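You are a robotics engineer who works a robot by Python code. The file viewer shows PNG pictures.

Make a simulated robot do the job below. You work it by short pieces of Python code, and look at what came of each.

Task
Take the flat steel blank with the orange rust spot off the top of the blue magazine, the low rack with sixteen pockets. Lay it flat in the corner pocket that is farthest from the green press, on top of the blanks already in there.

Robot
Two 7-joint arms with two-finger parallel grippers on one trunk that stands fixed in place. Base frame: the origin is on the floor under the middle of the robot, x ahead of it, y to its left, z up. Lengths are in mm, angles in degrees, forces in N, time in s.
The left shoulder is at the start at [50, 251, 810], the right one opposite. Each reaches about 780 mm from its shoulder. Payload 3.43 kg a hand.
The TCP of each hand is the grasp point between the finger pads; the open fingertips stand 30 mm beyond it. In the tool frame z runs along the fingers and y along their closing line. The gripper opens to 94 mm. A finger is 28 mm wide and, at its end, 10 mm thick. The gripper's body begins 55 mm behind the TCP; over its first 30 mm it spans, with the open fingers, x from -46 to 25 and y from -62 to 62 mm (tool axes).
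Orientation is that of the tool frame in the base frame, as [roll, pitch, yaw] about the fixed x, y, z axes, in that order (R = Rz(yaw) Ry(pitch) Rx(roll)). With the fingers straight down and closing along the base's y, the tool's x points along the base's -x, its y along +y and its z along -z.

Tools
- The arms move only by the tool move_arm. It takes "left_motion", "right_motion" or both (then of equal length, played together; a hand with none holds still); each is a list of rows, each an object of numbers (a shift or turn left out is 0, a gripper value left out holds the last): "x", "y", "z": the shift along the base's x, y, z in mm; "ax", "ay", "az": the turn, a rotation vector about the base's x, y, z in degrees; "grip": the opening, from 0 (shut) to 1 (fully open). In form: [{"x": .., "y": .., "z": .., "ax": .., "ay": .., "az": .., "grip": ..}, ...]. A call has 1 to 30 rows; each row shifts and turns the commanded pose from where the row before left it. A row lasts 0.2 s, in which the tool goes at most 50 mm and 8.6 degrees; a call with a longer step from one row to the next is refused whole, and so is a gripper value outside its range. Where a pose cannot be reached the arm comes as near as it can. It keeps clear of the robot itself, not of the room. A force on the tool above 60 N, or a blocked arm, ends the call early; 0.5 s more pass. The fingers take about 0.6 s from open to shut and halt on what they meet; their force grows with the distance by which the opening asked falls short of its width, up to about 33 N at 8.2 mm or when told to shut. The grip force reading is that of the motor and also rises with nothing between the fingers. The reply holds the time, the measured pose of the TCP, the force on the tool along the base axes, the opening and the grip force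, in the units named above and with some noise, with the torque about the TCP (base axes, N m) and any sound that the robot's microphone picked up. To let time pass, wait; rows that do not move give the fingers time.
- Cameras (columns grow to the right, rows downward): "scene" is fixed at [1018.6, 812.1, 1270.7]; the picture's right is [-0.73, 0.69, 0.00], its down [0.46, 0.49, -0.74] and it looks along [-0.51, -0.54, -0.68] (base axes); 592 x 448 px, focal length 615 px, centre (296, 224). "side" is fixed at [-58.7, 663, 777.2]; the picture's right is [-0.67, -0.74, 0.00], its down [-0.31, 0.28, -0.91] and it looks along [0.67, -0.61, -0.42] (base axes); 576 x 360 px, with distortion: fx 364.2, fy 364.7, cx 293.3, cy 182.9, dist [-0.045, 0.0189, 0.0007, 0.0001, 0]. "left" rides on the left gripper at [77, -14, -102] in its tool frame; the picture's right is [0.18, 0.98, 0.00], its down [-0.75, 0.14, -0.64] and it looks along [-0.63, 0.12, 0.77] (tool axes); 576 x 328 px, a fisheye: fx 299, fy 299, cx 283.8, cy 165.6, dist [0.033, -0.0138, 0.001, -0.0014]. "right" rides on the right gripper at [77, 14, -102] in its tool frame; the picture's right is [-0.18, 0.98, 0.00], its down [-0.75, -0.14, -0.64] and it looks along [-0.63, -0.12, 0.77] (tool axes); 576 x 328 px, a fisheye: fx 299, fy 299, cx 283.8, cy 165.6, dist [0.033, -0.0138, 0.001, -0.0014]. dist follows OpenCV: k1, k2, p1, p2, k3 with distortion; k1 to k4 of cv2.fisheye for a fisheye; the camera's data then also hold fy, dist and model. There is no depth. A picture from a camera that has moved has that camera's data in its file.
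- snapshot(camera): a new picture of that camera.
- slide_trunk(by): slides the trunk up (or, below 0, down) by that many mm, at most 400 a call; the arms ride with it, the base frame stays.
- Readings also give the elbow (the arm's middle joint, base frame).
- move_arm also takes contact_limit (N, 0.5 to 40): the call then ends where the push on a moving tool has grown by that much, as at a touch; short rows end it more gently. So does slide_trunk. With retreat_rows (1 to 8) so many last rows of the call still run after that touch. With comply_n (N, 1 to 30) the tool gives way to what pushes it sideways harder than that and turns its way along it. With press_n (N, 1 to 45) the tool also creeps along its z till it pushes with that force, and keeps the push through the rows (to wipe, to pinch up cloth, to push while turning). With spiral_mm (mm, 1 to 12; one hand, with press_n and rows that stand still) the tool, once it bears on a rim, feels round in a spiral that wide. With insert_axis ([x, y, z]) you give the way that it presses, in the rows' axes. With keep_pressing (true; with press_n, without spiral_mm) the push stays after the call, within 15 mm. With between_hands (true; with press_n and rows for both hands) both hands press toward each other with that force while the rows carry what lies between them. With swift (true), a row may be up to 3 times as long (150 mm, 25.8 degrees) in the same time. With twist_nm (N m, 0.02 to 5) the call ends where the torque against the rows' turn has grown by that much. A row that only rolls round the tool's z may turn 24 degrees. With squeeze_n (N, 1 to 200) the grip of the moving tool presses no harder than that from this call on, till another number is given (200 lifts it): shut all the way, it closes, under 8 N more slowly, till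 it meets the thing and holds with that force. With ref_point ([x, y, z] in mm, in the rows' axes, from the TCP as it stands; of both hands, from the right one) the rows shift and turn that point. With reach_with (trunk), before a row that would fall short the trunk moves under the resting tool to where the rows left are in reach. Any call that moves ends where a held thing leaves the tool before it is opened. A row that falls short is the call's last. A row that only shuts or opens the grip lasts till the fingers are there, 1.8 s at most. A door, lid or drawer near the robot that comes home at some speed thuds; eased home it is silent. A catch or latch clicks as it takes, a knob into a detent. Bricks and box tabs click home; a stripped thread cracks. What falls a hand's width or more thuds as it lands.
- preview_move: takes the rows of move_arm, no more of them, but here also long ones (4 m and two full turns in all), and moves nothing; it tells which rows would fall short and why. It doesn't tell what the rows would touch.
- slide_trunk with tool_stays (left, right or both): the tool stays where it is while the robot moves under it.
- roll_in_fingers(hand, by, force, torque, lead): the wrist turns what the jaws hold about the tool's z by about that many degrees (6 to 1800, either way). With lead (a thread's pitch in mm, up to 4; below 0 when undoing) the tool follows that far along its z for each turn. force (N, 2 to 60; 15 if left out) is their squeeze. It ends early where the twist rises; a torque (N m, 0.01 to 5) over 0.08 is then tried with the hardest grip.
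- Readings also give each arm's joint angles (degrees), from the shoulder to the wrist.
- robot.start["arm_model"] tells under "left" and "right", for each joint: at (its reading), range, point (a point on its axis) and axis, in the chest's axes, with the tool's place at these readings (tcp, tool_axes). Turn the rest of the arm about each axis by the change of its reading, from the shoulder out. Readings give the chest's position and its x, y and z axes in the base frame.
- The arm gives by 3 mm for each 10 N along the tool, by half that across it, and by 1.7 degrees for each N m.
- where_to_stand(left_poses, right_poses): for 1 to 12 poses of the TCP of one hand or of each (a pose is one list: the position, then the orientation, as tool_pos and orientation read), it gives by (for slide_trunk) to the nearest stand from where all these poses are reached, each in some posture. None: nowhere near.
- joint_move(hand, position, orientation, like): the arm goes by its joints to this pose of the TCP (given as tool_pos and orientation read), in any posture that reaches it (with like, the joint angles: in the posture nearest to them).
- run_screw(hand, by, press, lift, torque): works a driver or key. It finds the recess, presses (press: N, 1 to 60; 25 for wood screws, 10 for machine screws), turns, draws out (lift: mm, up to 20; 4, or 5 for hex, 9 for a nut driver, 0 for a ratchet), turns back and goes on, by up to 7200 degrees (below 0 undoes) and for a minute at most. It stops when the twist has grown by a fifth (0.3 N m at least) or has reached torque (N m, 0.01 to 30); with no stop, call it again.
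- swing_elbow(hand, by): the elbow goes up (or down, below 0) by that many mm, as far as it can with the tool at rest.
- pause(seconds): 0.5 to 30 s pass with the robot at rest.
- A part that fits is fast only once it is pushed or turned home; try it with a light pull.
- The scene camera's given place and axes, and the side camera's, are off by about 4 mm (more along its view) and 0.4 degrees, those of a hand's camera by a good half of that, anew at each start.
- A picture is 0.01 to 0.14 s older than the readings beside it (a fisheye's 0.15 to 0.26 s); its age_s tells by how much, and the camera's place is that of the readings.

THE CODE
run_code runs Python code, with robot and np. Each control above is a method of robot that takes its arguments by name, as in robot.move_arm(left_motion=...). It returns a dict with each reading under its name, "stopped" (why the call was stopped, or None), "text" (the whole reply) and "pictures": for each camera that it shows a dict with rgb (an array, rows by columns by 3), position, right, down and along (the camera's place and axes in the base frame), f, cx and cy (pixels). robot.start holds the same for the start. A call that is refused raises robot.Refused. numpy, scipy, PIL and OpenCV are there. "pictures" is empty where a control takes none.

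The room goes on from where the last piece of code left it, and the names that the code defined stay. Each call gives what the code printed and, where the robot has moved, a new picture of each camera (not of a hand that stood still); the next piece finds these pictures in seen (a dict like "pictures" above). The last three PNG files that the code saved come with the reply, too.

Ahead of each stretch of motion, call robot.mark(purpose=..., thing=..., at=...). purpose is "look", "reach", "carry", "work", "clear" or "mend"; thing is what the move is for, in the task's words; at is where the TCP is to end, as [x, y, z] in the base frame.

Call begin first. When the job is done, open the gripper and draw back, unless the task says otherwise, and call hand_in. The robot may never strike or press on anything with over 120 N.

Request:
begin()

```text
The code runs in /workdir/runs/start0.
t: 0.0
left_tool_pos: [292.8, 369.0, 640.1]
left_orientation: [180.0, 0.1, -179.9]
left_contact_force: [-0.4, 0.6, 1.0]
left_moment: [0.02, 0.01, -0.04]
left_opening: 94.1
left_grip_force: 0.1
left_joint angles: [5.3, 100.1, -5.2, 133.0, 97.5, -83.2, 41.7]
left_elbow: [64.6, 544.4, 862.7]
right_tool_pos: [397.9, 64.9, 693.7]
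right_orientation: [179.9, 0.1, 180.0]
right_contact_force: [0.1, -0.6, 0.2]
right_moment: [0.03, 0.01, 0.01]
right_opening: 93.8
right_grip_force: 0.0
right_joint angles: [109.6, -3.1, -99.1, 79.6, -68.8, 84.0, -100.0]
right_elbow: [332.9, -214.6, 904.2]
trunk travel left (down, up): [-25.0, 407.0]
chest position: [-0.0, -0.2, 810.2]
chest axes: [[1.0, -0.0002, 0.0], [0.0002, 1.0, 0.0], [0.0, 0.0, 1.0]]
at 0 s; pictures: scene, right, left, side
```

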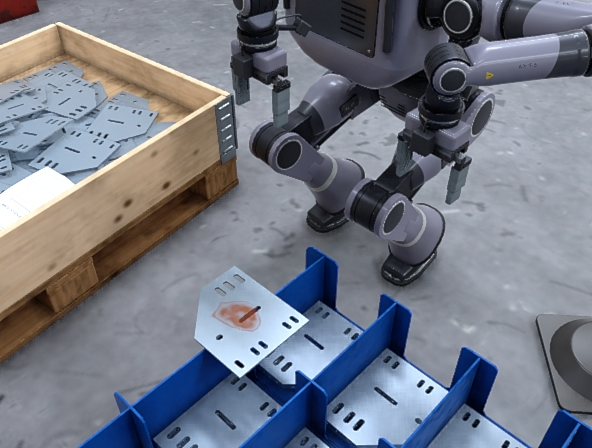

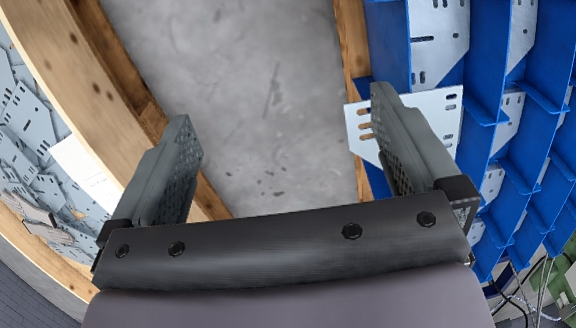

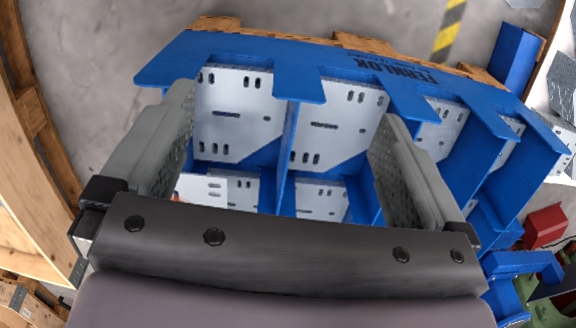

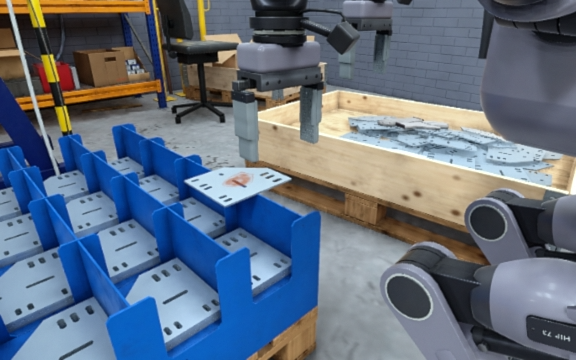

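```python
from PIL import Image
import cv2, json
S=robot.start
print(S.keys())
for k,p in S['pictures'].items():
    print(k,{a:(b if a!='rgb' else b.shape) for a,b in p.items()})
print(S['arm_model'])
def save(p,name,s=2.5,box=None):
    im=Image.fromarray(p['rgb'] if isinstance(p,dict) else p)
    if box: im=im.crop(box)
    im=im.resize((int(im.width*s),int(im.height*s)),Image.BICUBIC); im.save(name)
P0=S['pictures']
save(P0['scene'],'scene.png'); save(P0['side'],'side.png'); save(P0['left'],'left.png')
```

```text
dict_keys(['stopped', 'text', 't', 'left_tool_pos', 'left_orientation', 'left_contact_force', 'left_moment', 'left_opening', 'left_grip_force', 'left_joint angles', 'left_elbow', 'right_tool_pos', 'right_orientation', 'right_contact_force', 'right_moment', 'right_opening', 'right_grip_force', 'right_joint angles', 'right_elbow', 'trunk travel left (down, up)', 'chest position', 'chest axes', 'pictures', 'arm_model'])
scene {'position': array([1018.6,  812.1, 1270.7]), 'right': array([-0.7275,  0.6861,  0.    ]), 'down': array([ 0.4645,  0.4925, -0.736 ]), 'along': array([-0.505 , -0.5354, -0.677 ]), 'f': 615.4, 'cx': 296.0, 'cy': 224.0, 'age_s': 0.08, 'rgb': (448, 592, 3)}
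right {'position': array([321.2,  78.8, 794.5]), 'right': array([ 1.857e-01,  9.826e-01, -1.000e-04]), 'down': array([ 0.7532, -0.1423,  0.6422]), 'along': array([ 0.6311, -0.1193, -0.7665]), 'f': 299.0, 'cx': 283.8, 'cy': 165.6, 'fy': 299.0, 'dist': array([ 0.033 , -0.0138,  0.001 , -0.0014]), 'model': 'fisheye', 'age_s': 0.211, 'rgb': (328, 576, 3)}
left {'position': array([216.4, 354.7, 741.7]), 'right': array([-1.860e-01,  9.825e-01, -2.000e-04]), 'down': array([0.7522, 0.1425, 0.6433]), 'along': array([ 0.6322,  0.1196, -0.7656]), 'f': 299.0, 'cx': 283.8, 'cy': 165.6, 'fy': 299.0, 'dist': array([ 0.033 , -0.0138,  0.001 , -0.0014]), 'model': 'fisheye', 'age_s': 0.153, 'rgb': (328, 576, 3)}
side {'position': array([-58.7, 663. , 777.2]), 'right': array([-0.6687, -0.7435,  0.    ]), 'down': array([-0.3148,  0.2832, -0.9059]), 'along': array([ 0.6735, -0.6058, -0.4234]), 'f': 364.2, 'cx': 293.3, 'cy': 182.9, 'fy': 364.7, 'dist': array([-0.045 ,  0.0189,  0.0007,  0.0001,  0.    ]), 'model': 'radial', 'age_s': 0.098, 'rgb': (360, 576, 3)}
{'left': {'at': [5.25, 100.15, -5.21, 133.0, 97.45, -83.15, 41.73], 'range': [[-66.0, 170.0], [-23.0, 147.0], [-147.0, 147.0], [2.0, 144.0], [-164.0, 164.0], [-115.0, 115.0], [-172.0, 172.0]], 'point': [[50.0, 186.7, 0.0], [50.0, 251.1, 0.0], [48.6, 339.0, 15.7], [65.2, 544.4, 52.3], [147.0, 498.2, 44.0], [292.4, 369.1, 20.8], [292.5, 369.1, -34.2]], 'axis': [[0.0, -1.0, 0.0], [0.9958, 0.0, 0.0915], [0.0161, -0.9844, -0.1754], [-0.0008, 0.1755, -0.9845], [-0.7423, 0.6596, 0.1181], [-0.6643, -0.7474, -0.001], [-0.0014, 0.0, 1.0]], 'slides': [False, False, False, False, False, False, False], 'tcp': [292.7, 369.1, -169.2], 'tool_axes': [[-1.0, -0.0016, -0.0014], [-0.0016, 1.0, 0.0], [0.0014, 0.0, -1.0]]}, 'right': {'at': [109.61, -3.08, -99.14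, 79.6, -68.78, 84.02, -100.01], 'range': [[-66.0, 170.0], [-23.0, 147.0], [-147.0, 147.0], [2.0, 144.0], [-164.0, 164.0], [-115.0, 115.0], [-172.0, 172.0]], 'point': [[50.0, -186.7, 0.0], [50.0, -251.1, 0.0], [134.0, -246.3, 29.9], [330.0, -215.4, 96.4], [364.4, -127.7, 94.0], [398.3, 64.1, 73.6], [398.3, 64.1, 18.6]], 'axis': [[0.0, -1.0, 0.0], [0.3356, 0.0, -0.942], [0.9406, 0.0537, 0.3351], [-0.3394, 0.1585, 0.9272], [0.1731, 0.9794, -0.1041], [-0.9847, 0.1741, 0.0001], [-0.0001, 0.0001, -1.0]], 'slides': [False, False, False, False, False, False, False], 'tcp': [398.3, 64.1, -116.4], 'tool_axes': [[-1.0, 0.0002, 0.0001], [0.0002, 1.0, 0.0001], [-0.0001, 0.0001, -1.0]]}}
at 0 s; pictures: scene.png, side.png, left.png
```

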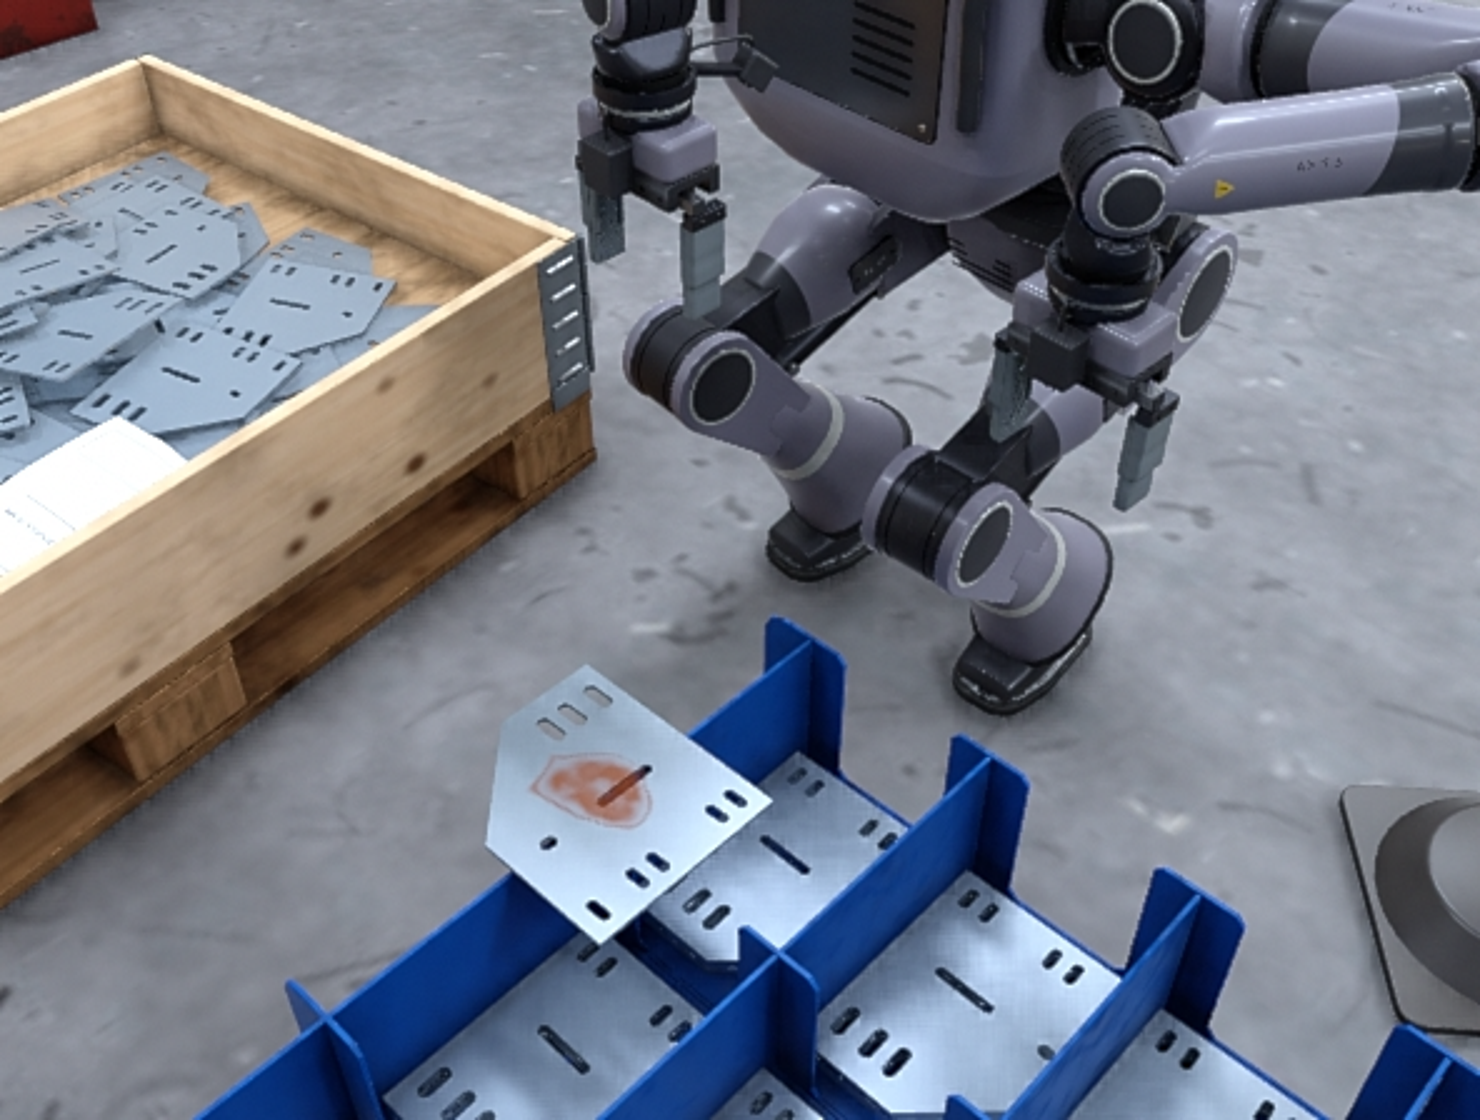

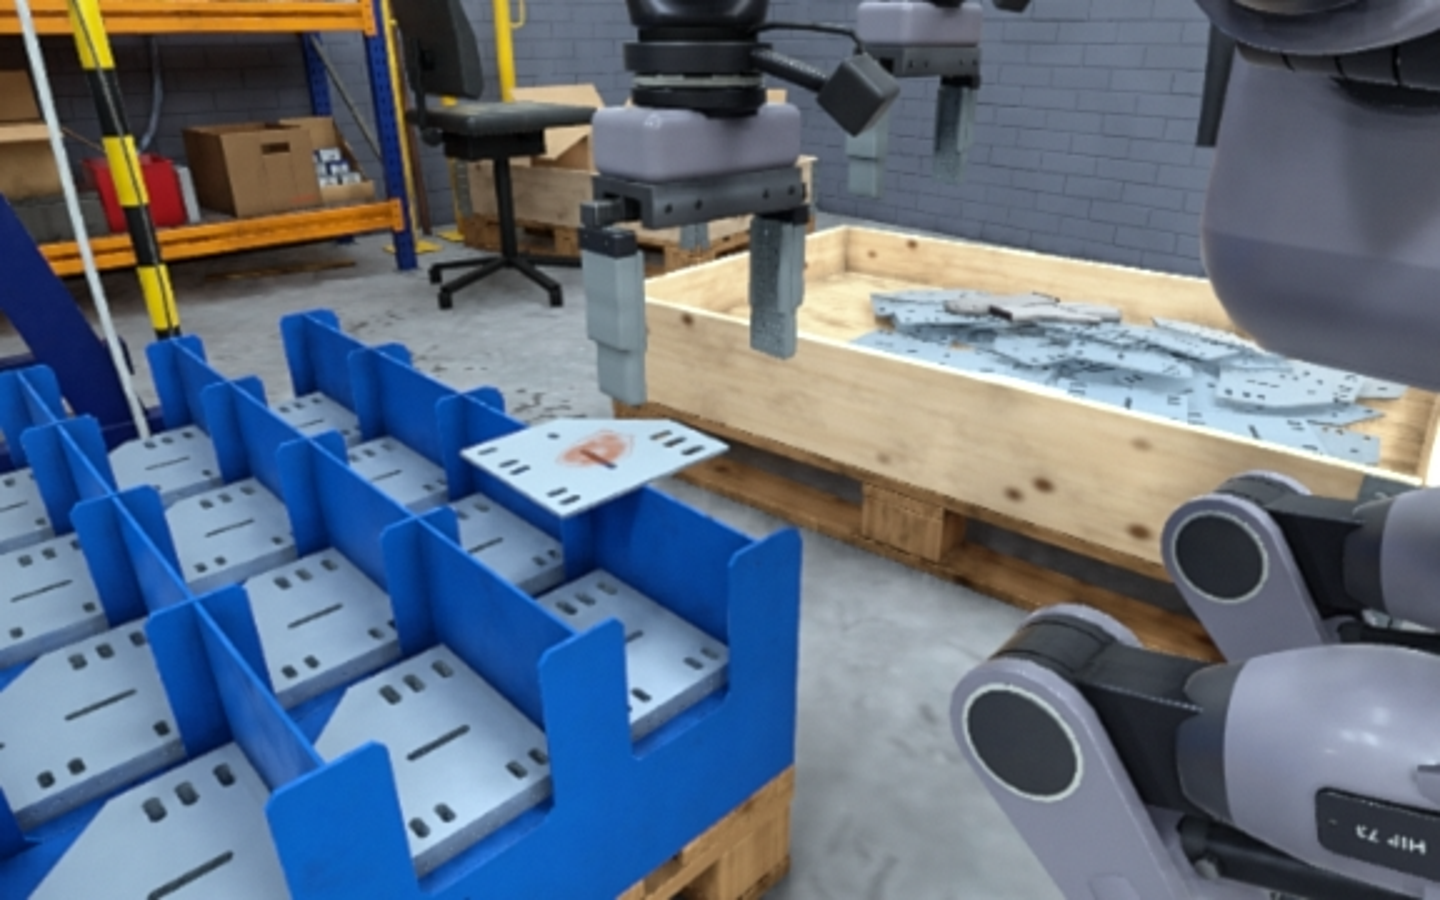

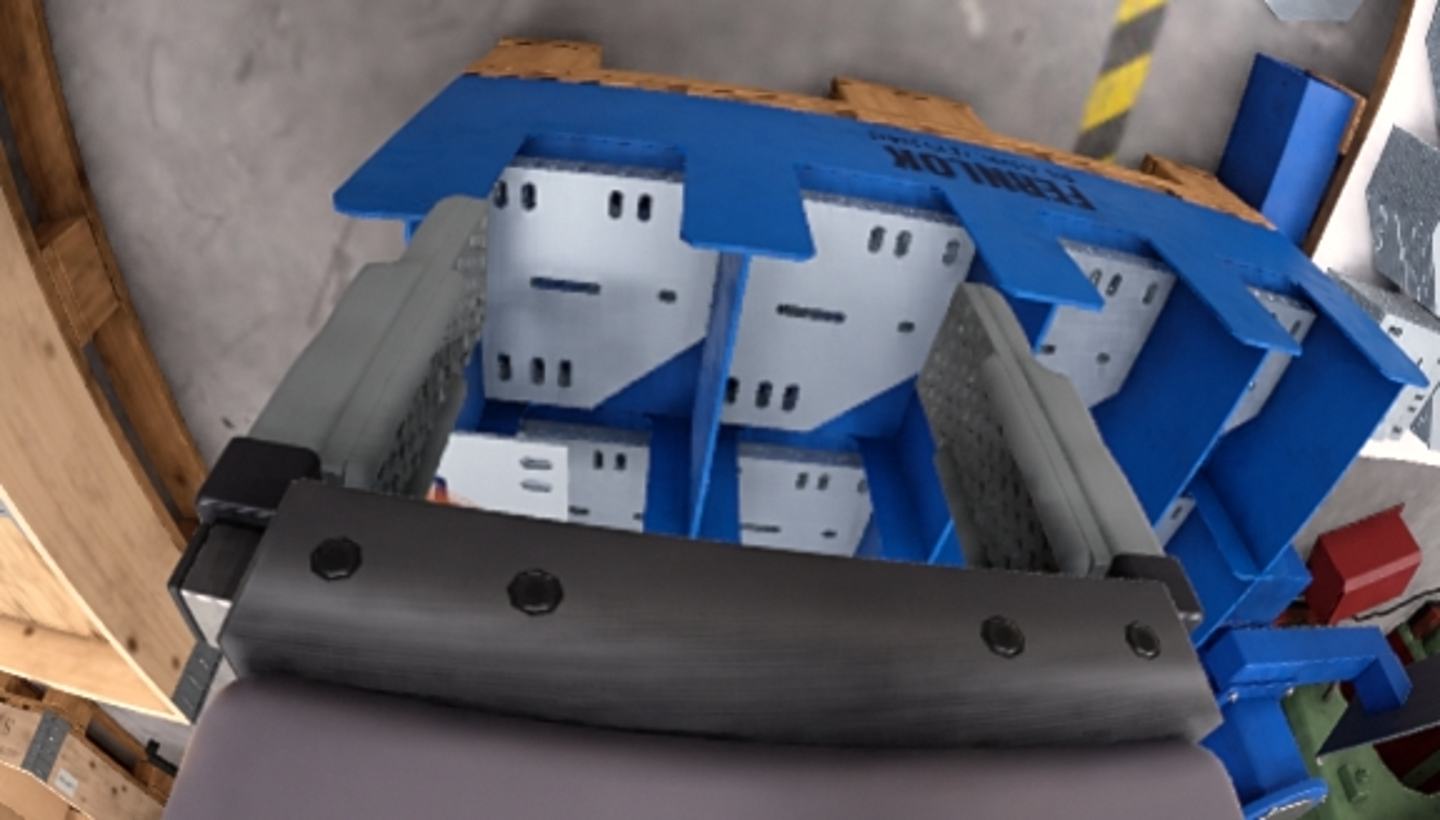

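```python
save(P0['right'],'right.png',2.5)
def ray(p,u,v):
    f=p['f']; fy=p.get('fy',f)
    m=p.get('model')
    K=np.array([[f,0,p['cx']],[0,fy,p['cy']],[0,0,1.]])
    if m=='fisheye':
        xd=(u-p['cx'])/f; yd=(v-p['cy'])/fy
        td=np.hypot(xd,yd); k=p['dist']; t=td
        for _ in range(30):
            g=t*(1+k[0]*t**2+k[1]*t**4+k[2]*t**6+k[3]*t**8)-td
            dg=1+3*k[0]*t**2+5*k[1]*t**4+7*k[2]*t**6+9*k[3]*t**8
            t-=g/dg
        d=np.array([np.sin(t)*xd/max(td,1e-9),np.sin(t)*yd/max(td,1e-9),np.cos(t)])
    elif m=='radial':
        q=cv2.undistortPoints(np.array([[[u,v]]],float),K,np.array(p['dist']))[0,0]
        d=np.array([q[0],q[1],1.])
    else:
        d=np.array([(u-p['cx'])/f,(v-p['cy'])/fy,1.])
    R=np.array([p['right'],p['down'],p['along']]).T
    d=R@d
    return np.array(p['position'],float),d/np.linalg.norm(d)
def proj(p,X):
    X=np.atleast_2d(np.array(X,float))
    R=np.array([p['right'],p['down'],p['along']])
    c=(X-p['position'])@R.T
    f=p['f']; fy=p.get('fy',f); m=p.get('model')
    if m=='fisheye':
        r=np.hypot(c[:,0],c[:,1]); t=np.arctan2(r,c[:,2]); k=p['dist']
        td=t*(1+k[0]*t**2+k[1]*t**4+k[2]*t**6+k[3]*t**8)
        x=td*c[:,0]/np.maximum(r,1e-9); y=td*c[:,1]/np.maximum(r,1e-9)
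    else:
        x=c[:,0]/c[:,2]; y=c[:,1]/c[:,2]
        if m=='radial':
            k1,k2,p1,p2,k3=p['dist']; r2=x*x+y*y; s=1+k1*r2+k2*r2*r2+k3*r2**3
            x,y=x*s+2*p1*x*y+p2*(r2+2*x*x), y*s+p1*(r2+2*y*y)+2*p2*x*y
    return np.c_[f*x+p['cx'],fy*y+p['cy']]
def tri(obs):
    A=np.zeros((3,3)); b=np.zeros(3); L=[]
    for p,u,v in obs:
        o,d=ray(p,u,v); M=np.eye(3)-np.outer(d,d); A+=M; b+=M@o; L.append((M,o))
    X=np.linalg.solve(A,b)
    return X,[round(float(np.linalg.norm(M@(X-o))),1) for M,o in L]
def onz(p,u,v,z):
    o,d=ray(p,u,v); return o+d*(z-o[2])/d[2]
np.set_printoptions(precision=1,suppress=True)
sc,sd,lf,rt=P0['scene'],P0['side'],P0['left'],P0['right']
k=2.5
def U(u,v): return ((u+.5)/k-.5,(v+.5)/k-.5)
pairs={'A near-right':((586,663),(729,448)),'B near-left':((772,801),(563,516)),'C far-left':((599,944),(461,451)),'D far':((486,845),(553,420)),'E':((501,721),(668,420)),
'cross00':((808,643),(757,541)),'cross10':((989,758),(578,633)),'cross11':((778,953),(417,517)),'cross02':((327,1017),(468,396)),'cross20':((1199,896),(326,765))}
for n,(a,b) in pairs.items():
    print(n,tri([(sc,*U(*a)),(sd,*U(*b))]))
for q in [(1330,740),(1400,640)]: print(ray(lf,*U(*q)))
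print(ray(rt,555,290))
```

```text
A near-right (array([542.1, 131.6, 410.8]), [2.7, 2.7])
B near-left (array([531.9, 326.3, 411.2]), [3.0, 3.0])
C far-left (array([697.5, 335.3, 416.6]), [3.8, 3.8])
D far (array([705. , 226.1, 417.8]), [0.5, 0.5])
E (array([628. , 138.6, 415.7]), [2.4, 2.4])
cross00 (array([398.8, 230.1, 406.8]), [3.6, 3.6])
cross10 (array([388.5, 405.2, 408.9]), [2.7, 2.7])
cross11 (array([615.2, 417.2, 409.7]), [3.0, 3.0])
cross02 (array([851.5, 251.7, 405.5]), [5.0, 5.0])
cross20 (array([379. , 578.9, 408.1]), [2.6, 2.6])
(array([216.4, 354.7, 741.7]), array([ 0.5,  0.8, -0.2]))
(array([216.4, 354.7, 741.7]), array([ 0.4,  0.9, -0.3]))
(array([321.2,  78.8, 794.5]), array([ 0.8,  0.6, -0.2]))
at 0 s; pictures: right.png
```

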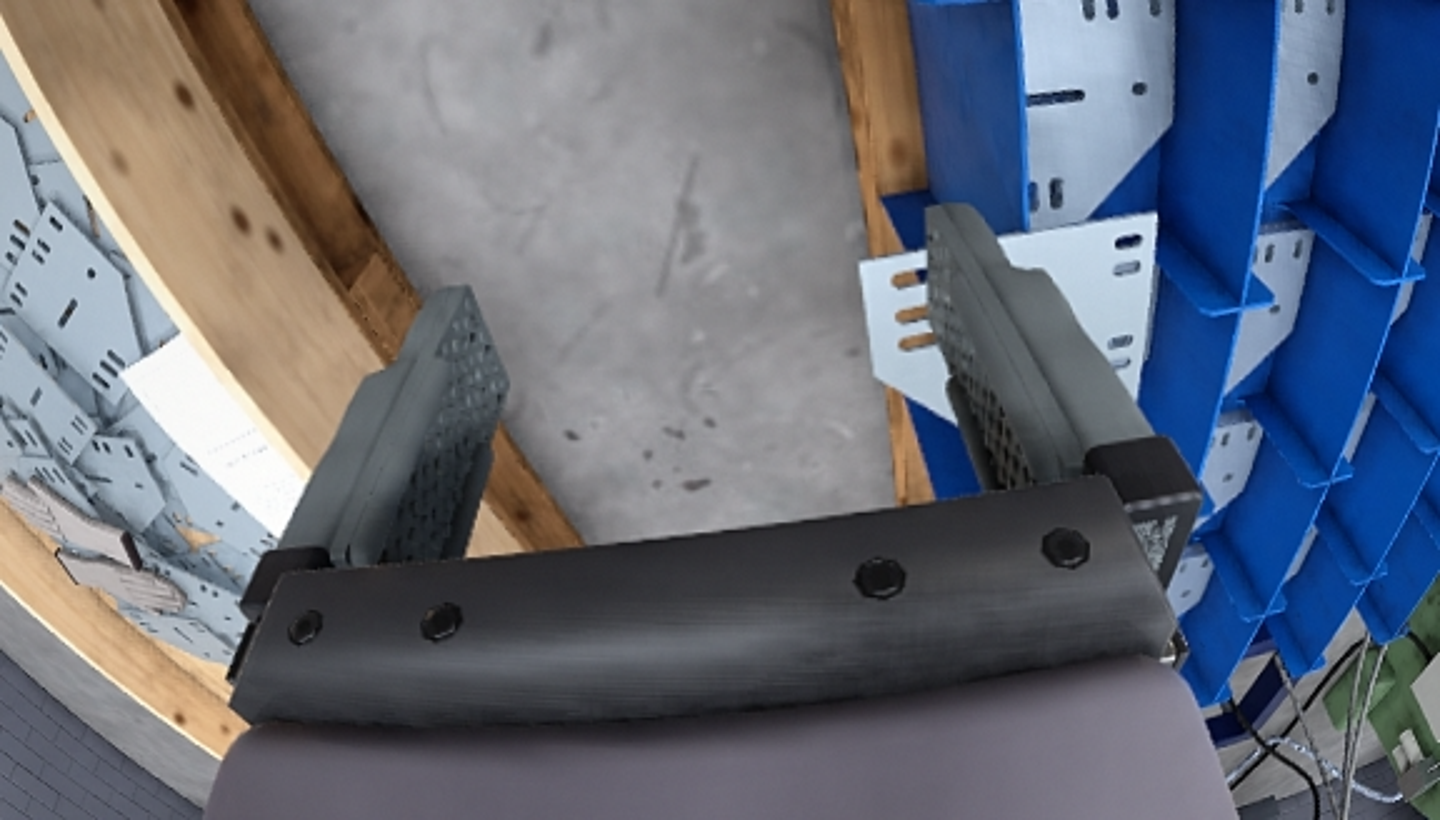

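```python
def snap(cam,n=4):
    ps=[robot.snapshot(camera=cam)['pictures'][cam] for _ in range(n)]
    p=dict(ps[-1]); p['rgb']=np.mean([q['rgb'].astype(float) for q in ps],0).round().astype(np.uint8); return p
sc,sd,lf,rt=[snap(c,6) for c in ('scene','side','left','right')]
from PIL import ImageDraw
def zoom(p,box,s,name,pts=None,lines=None,gamma=1.0,step=10):
    a=p['rgb'] if gamma==1 else (255*(p['rgb']/255.)**gamma).astype(np.uint8)
    im=Image.fromarray(a).crop(box); im=im.resize((im.width*s,im.height*s),Image.BICUBIC)
    d=ImageDraw.Draw(im)
    T=lambda u,v:((u-box[0]+.5)*s-.5,(v-box[1]+.5)*s-.5)
    for u in range((box[0]//step+1)*step,box[2],step):
        x,_=T(u,0); d.line([(x,0),(x,8)],fill='yellow'); d.text((x+2,8),str(u),fill='yellow')
    for v in range((box[1]//step+1)*step,box[3],step):
        _,y=T(0,v); d.line([(0,y),(8,y)],fill='yellow'); d.text((10,y-4),str(v),fill='yellow')
    if pts is not None:
        for u,v in proj(p,pts):
            x,y=T(u,v); d.ellipse([x-3,y-3,x+3,y+3],outline='red')
    if lines is not None:
        for L,c in lines:
            L=np.array(L,float); Q=np.vstack([np.linspace(L[i],L[i+1],12) for i in range(len(L)-1)])
            d.line([T(*q) for q in proj(p,Q)],fill=c,width=1)
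    im.save(name)
zoom(sc,(185,235,425,425),6,'a.png')
zoom(sd,(170,150,340,330),7,'b.png')
zoom(lf,(120,20,400,230),5,'c.png')
```

```text
at 0 s; pictures: a.png, b.png, c.png
```

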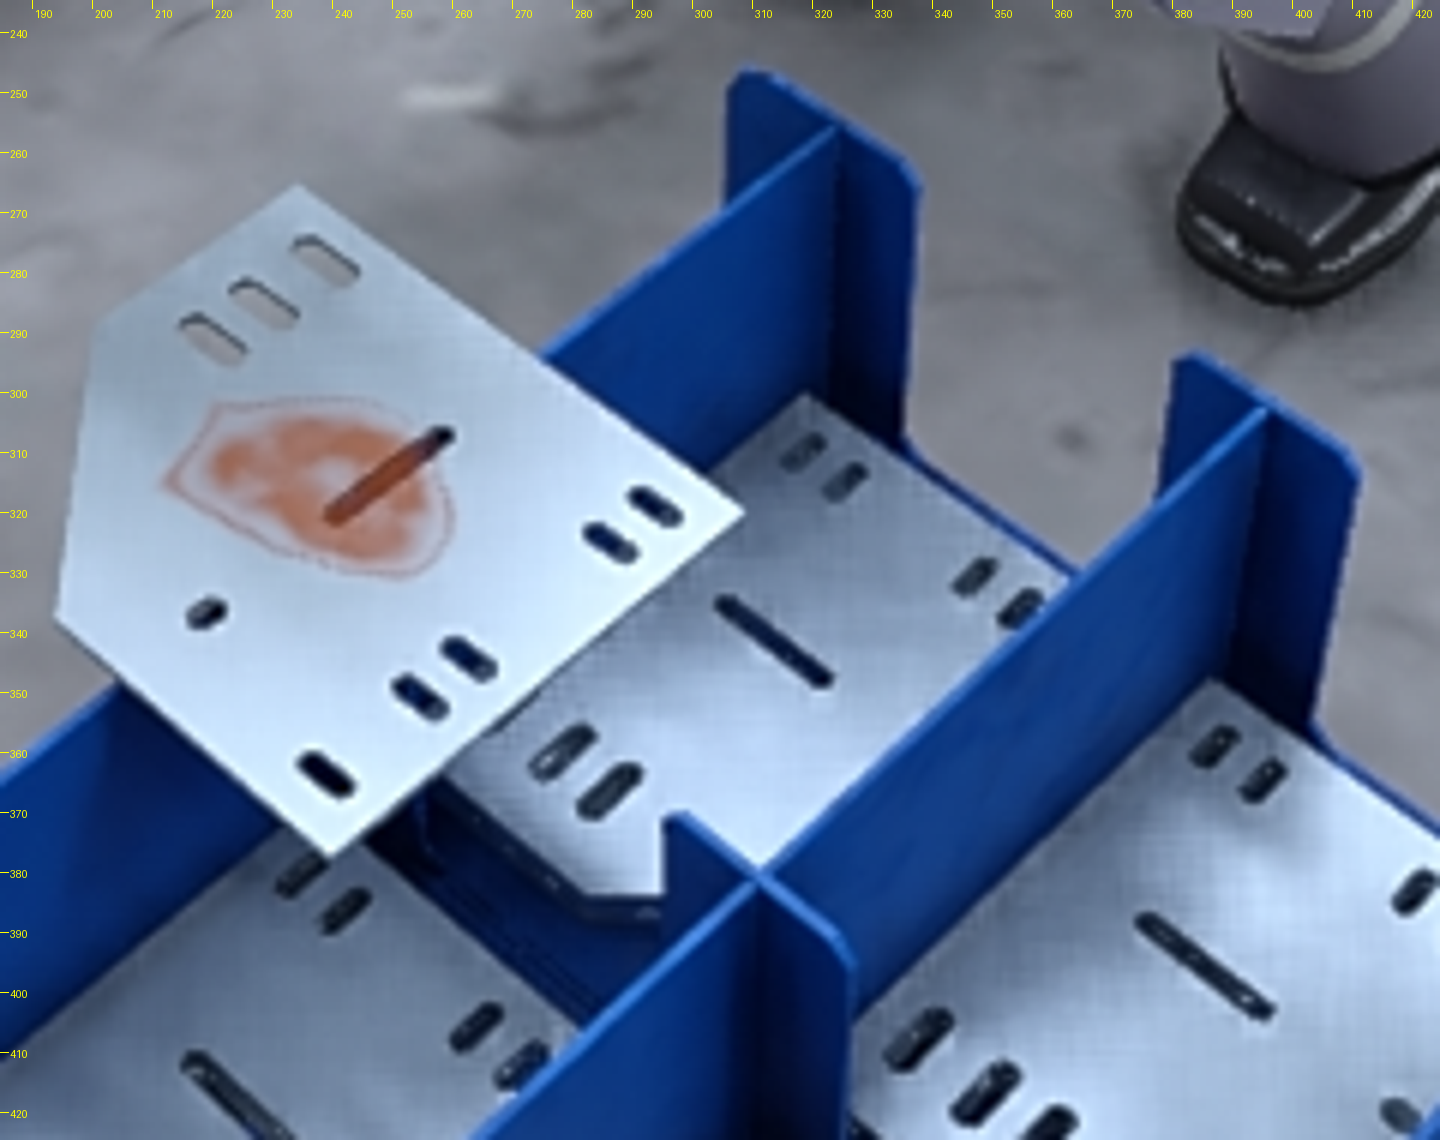

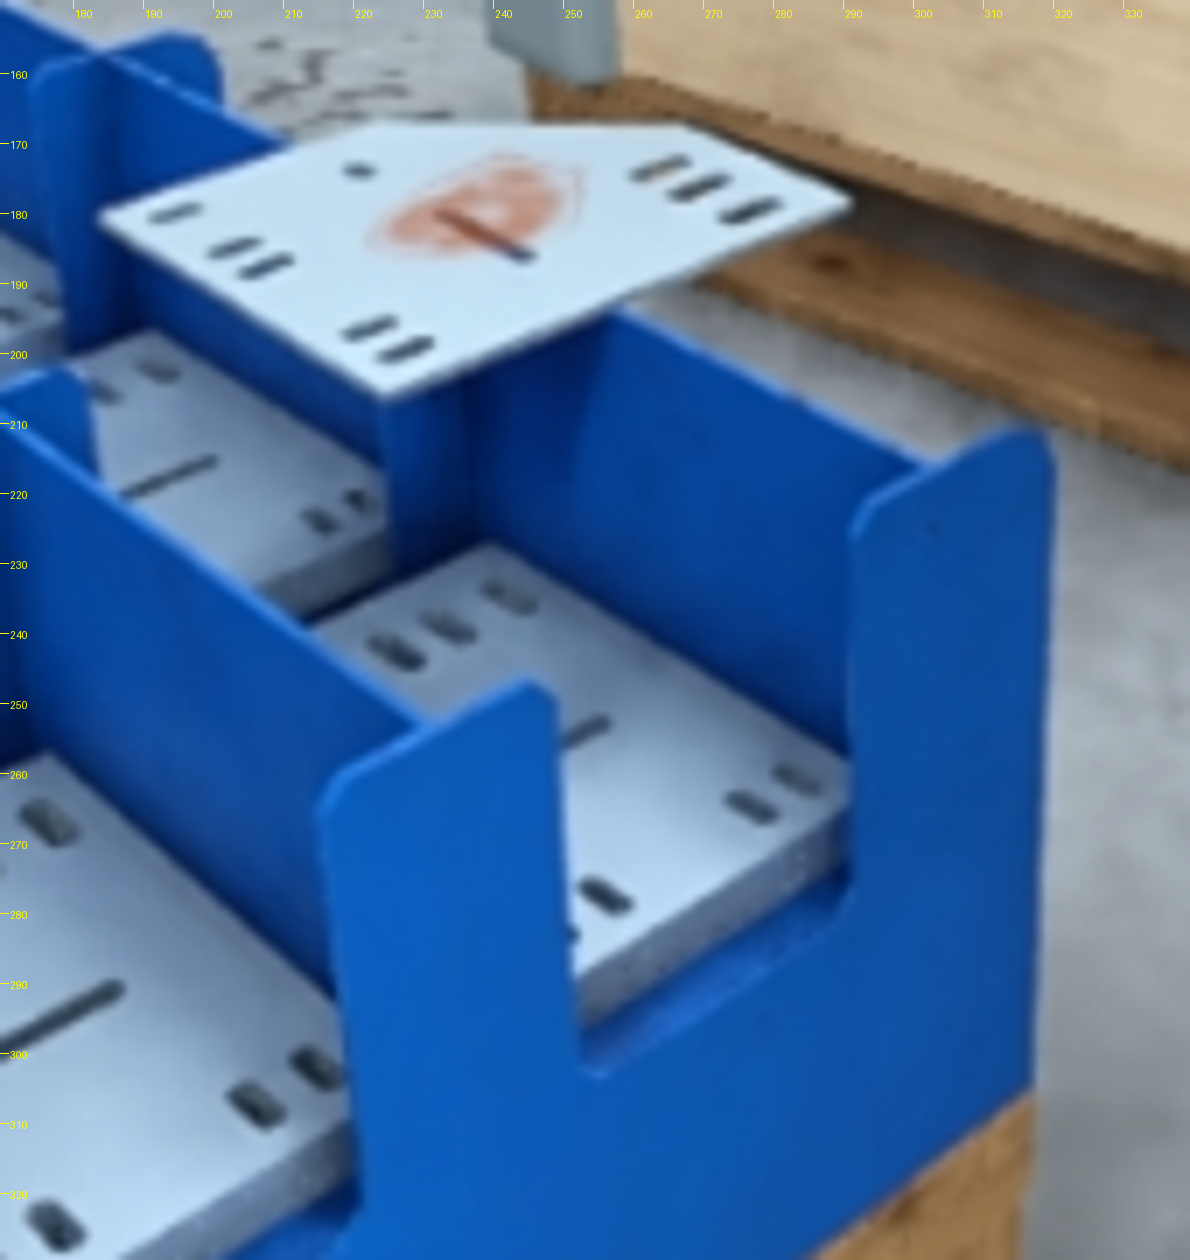

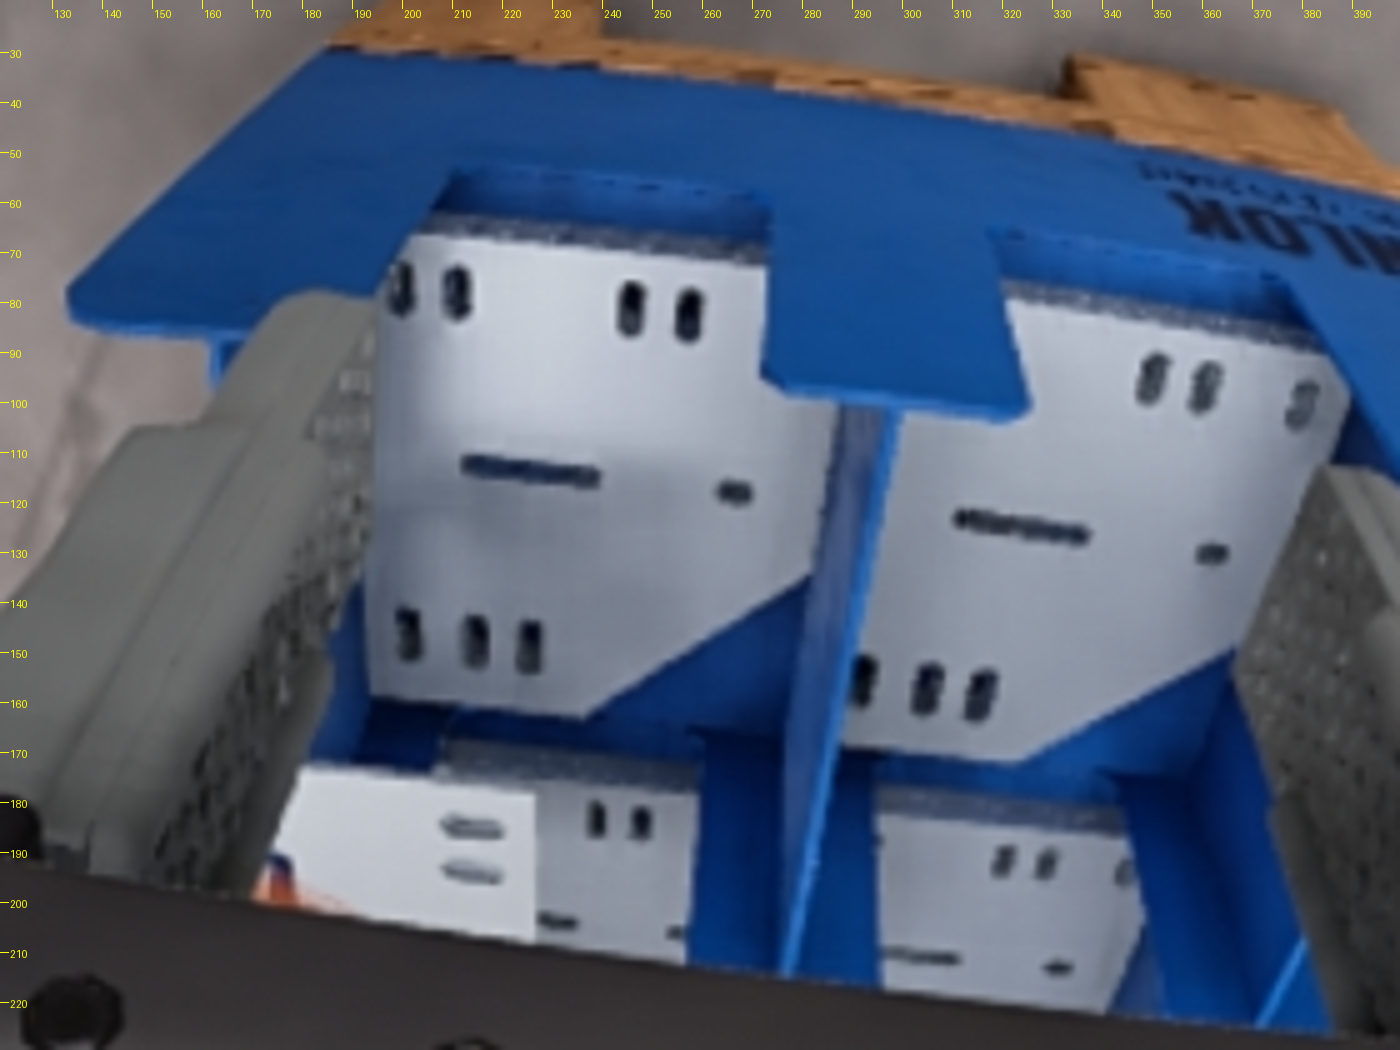

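```python
zoom(rt,(335,0,545,180),7,'a.png')
zoom(sd,(0,110,240,360),5,'b.png')
zoom(sc,(330,320,592,448),5,'c.png')
for n in ('left','right'):
    p={'left':lf,'right':rt}[n]; print(p['position'],np.array(p['along'])*1000, P0[n]['position'])
```

```text
[216.4 354.7 741.7] [ 632.2  119.6 -765.6] [216.4 354.7 741.7]
[321.2  78.8 794.5] [ 631.1 -119.3 -766.5] [321.2  78.8 794.5]
at 0 s; pictures: a.png, b.png, c.png
```

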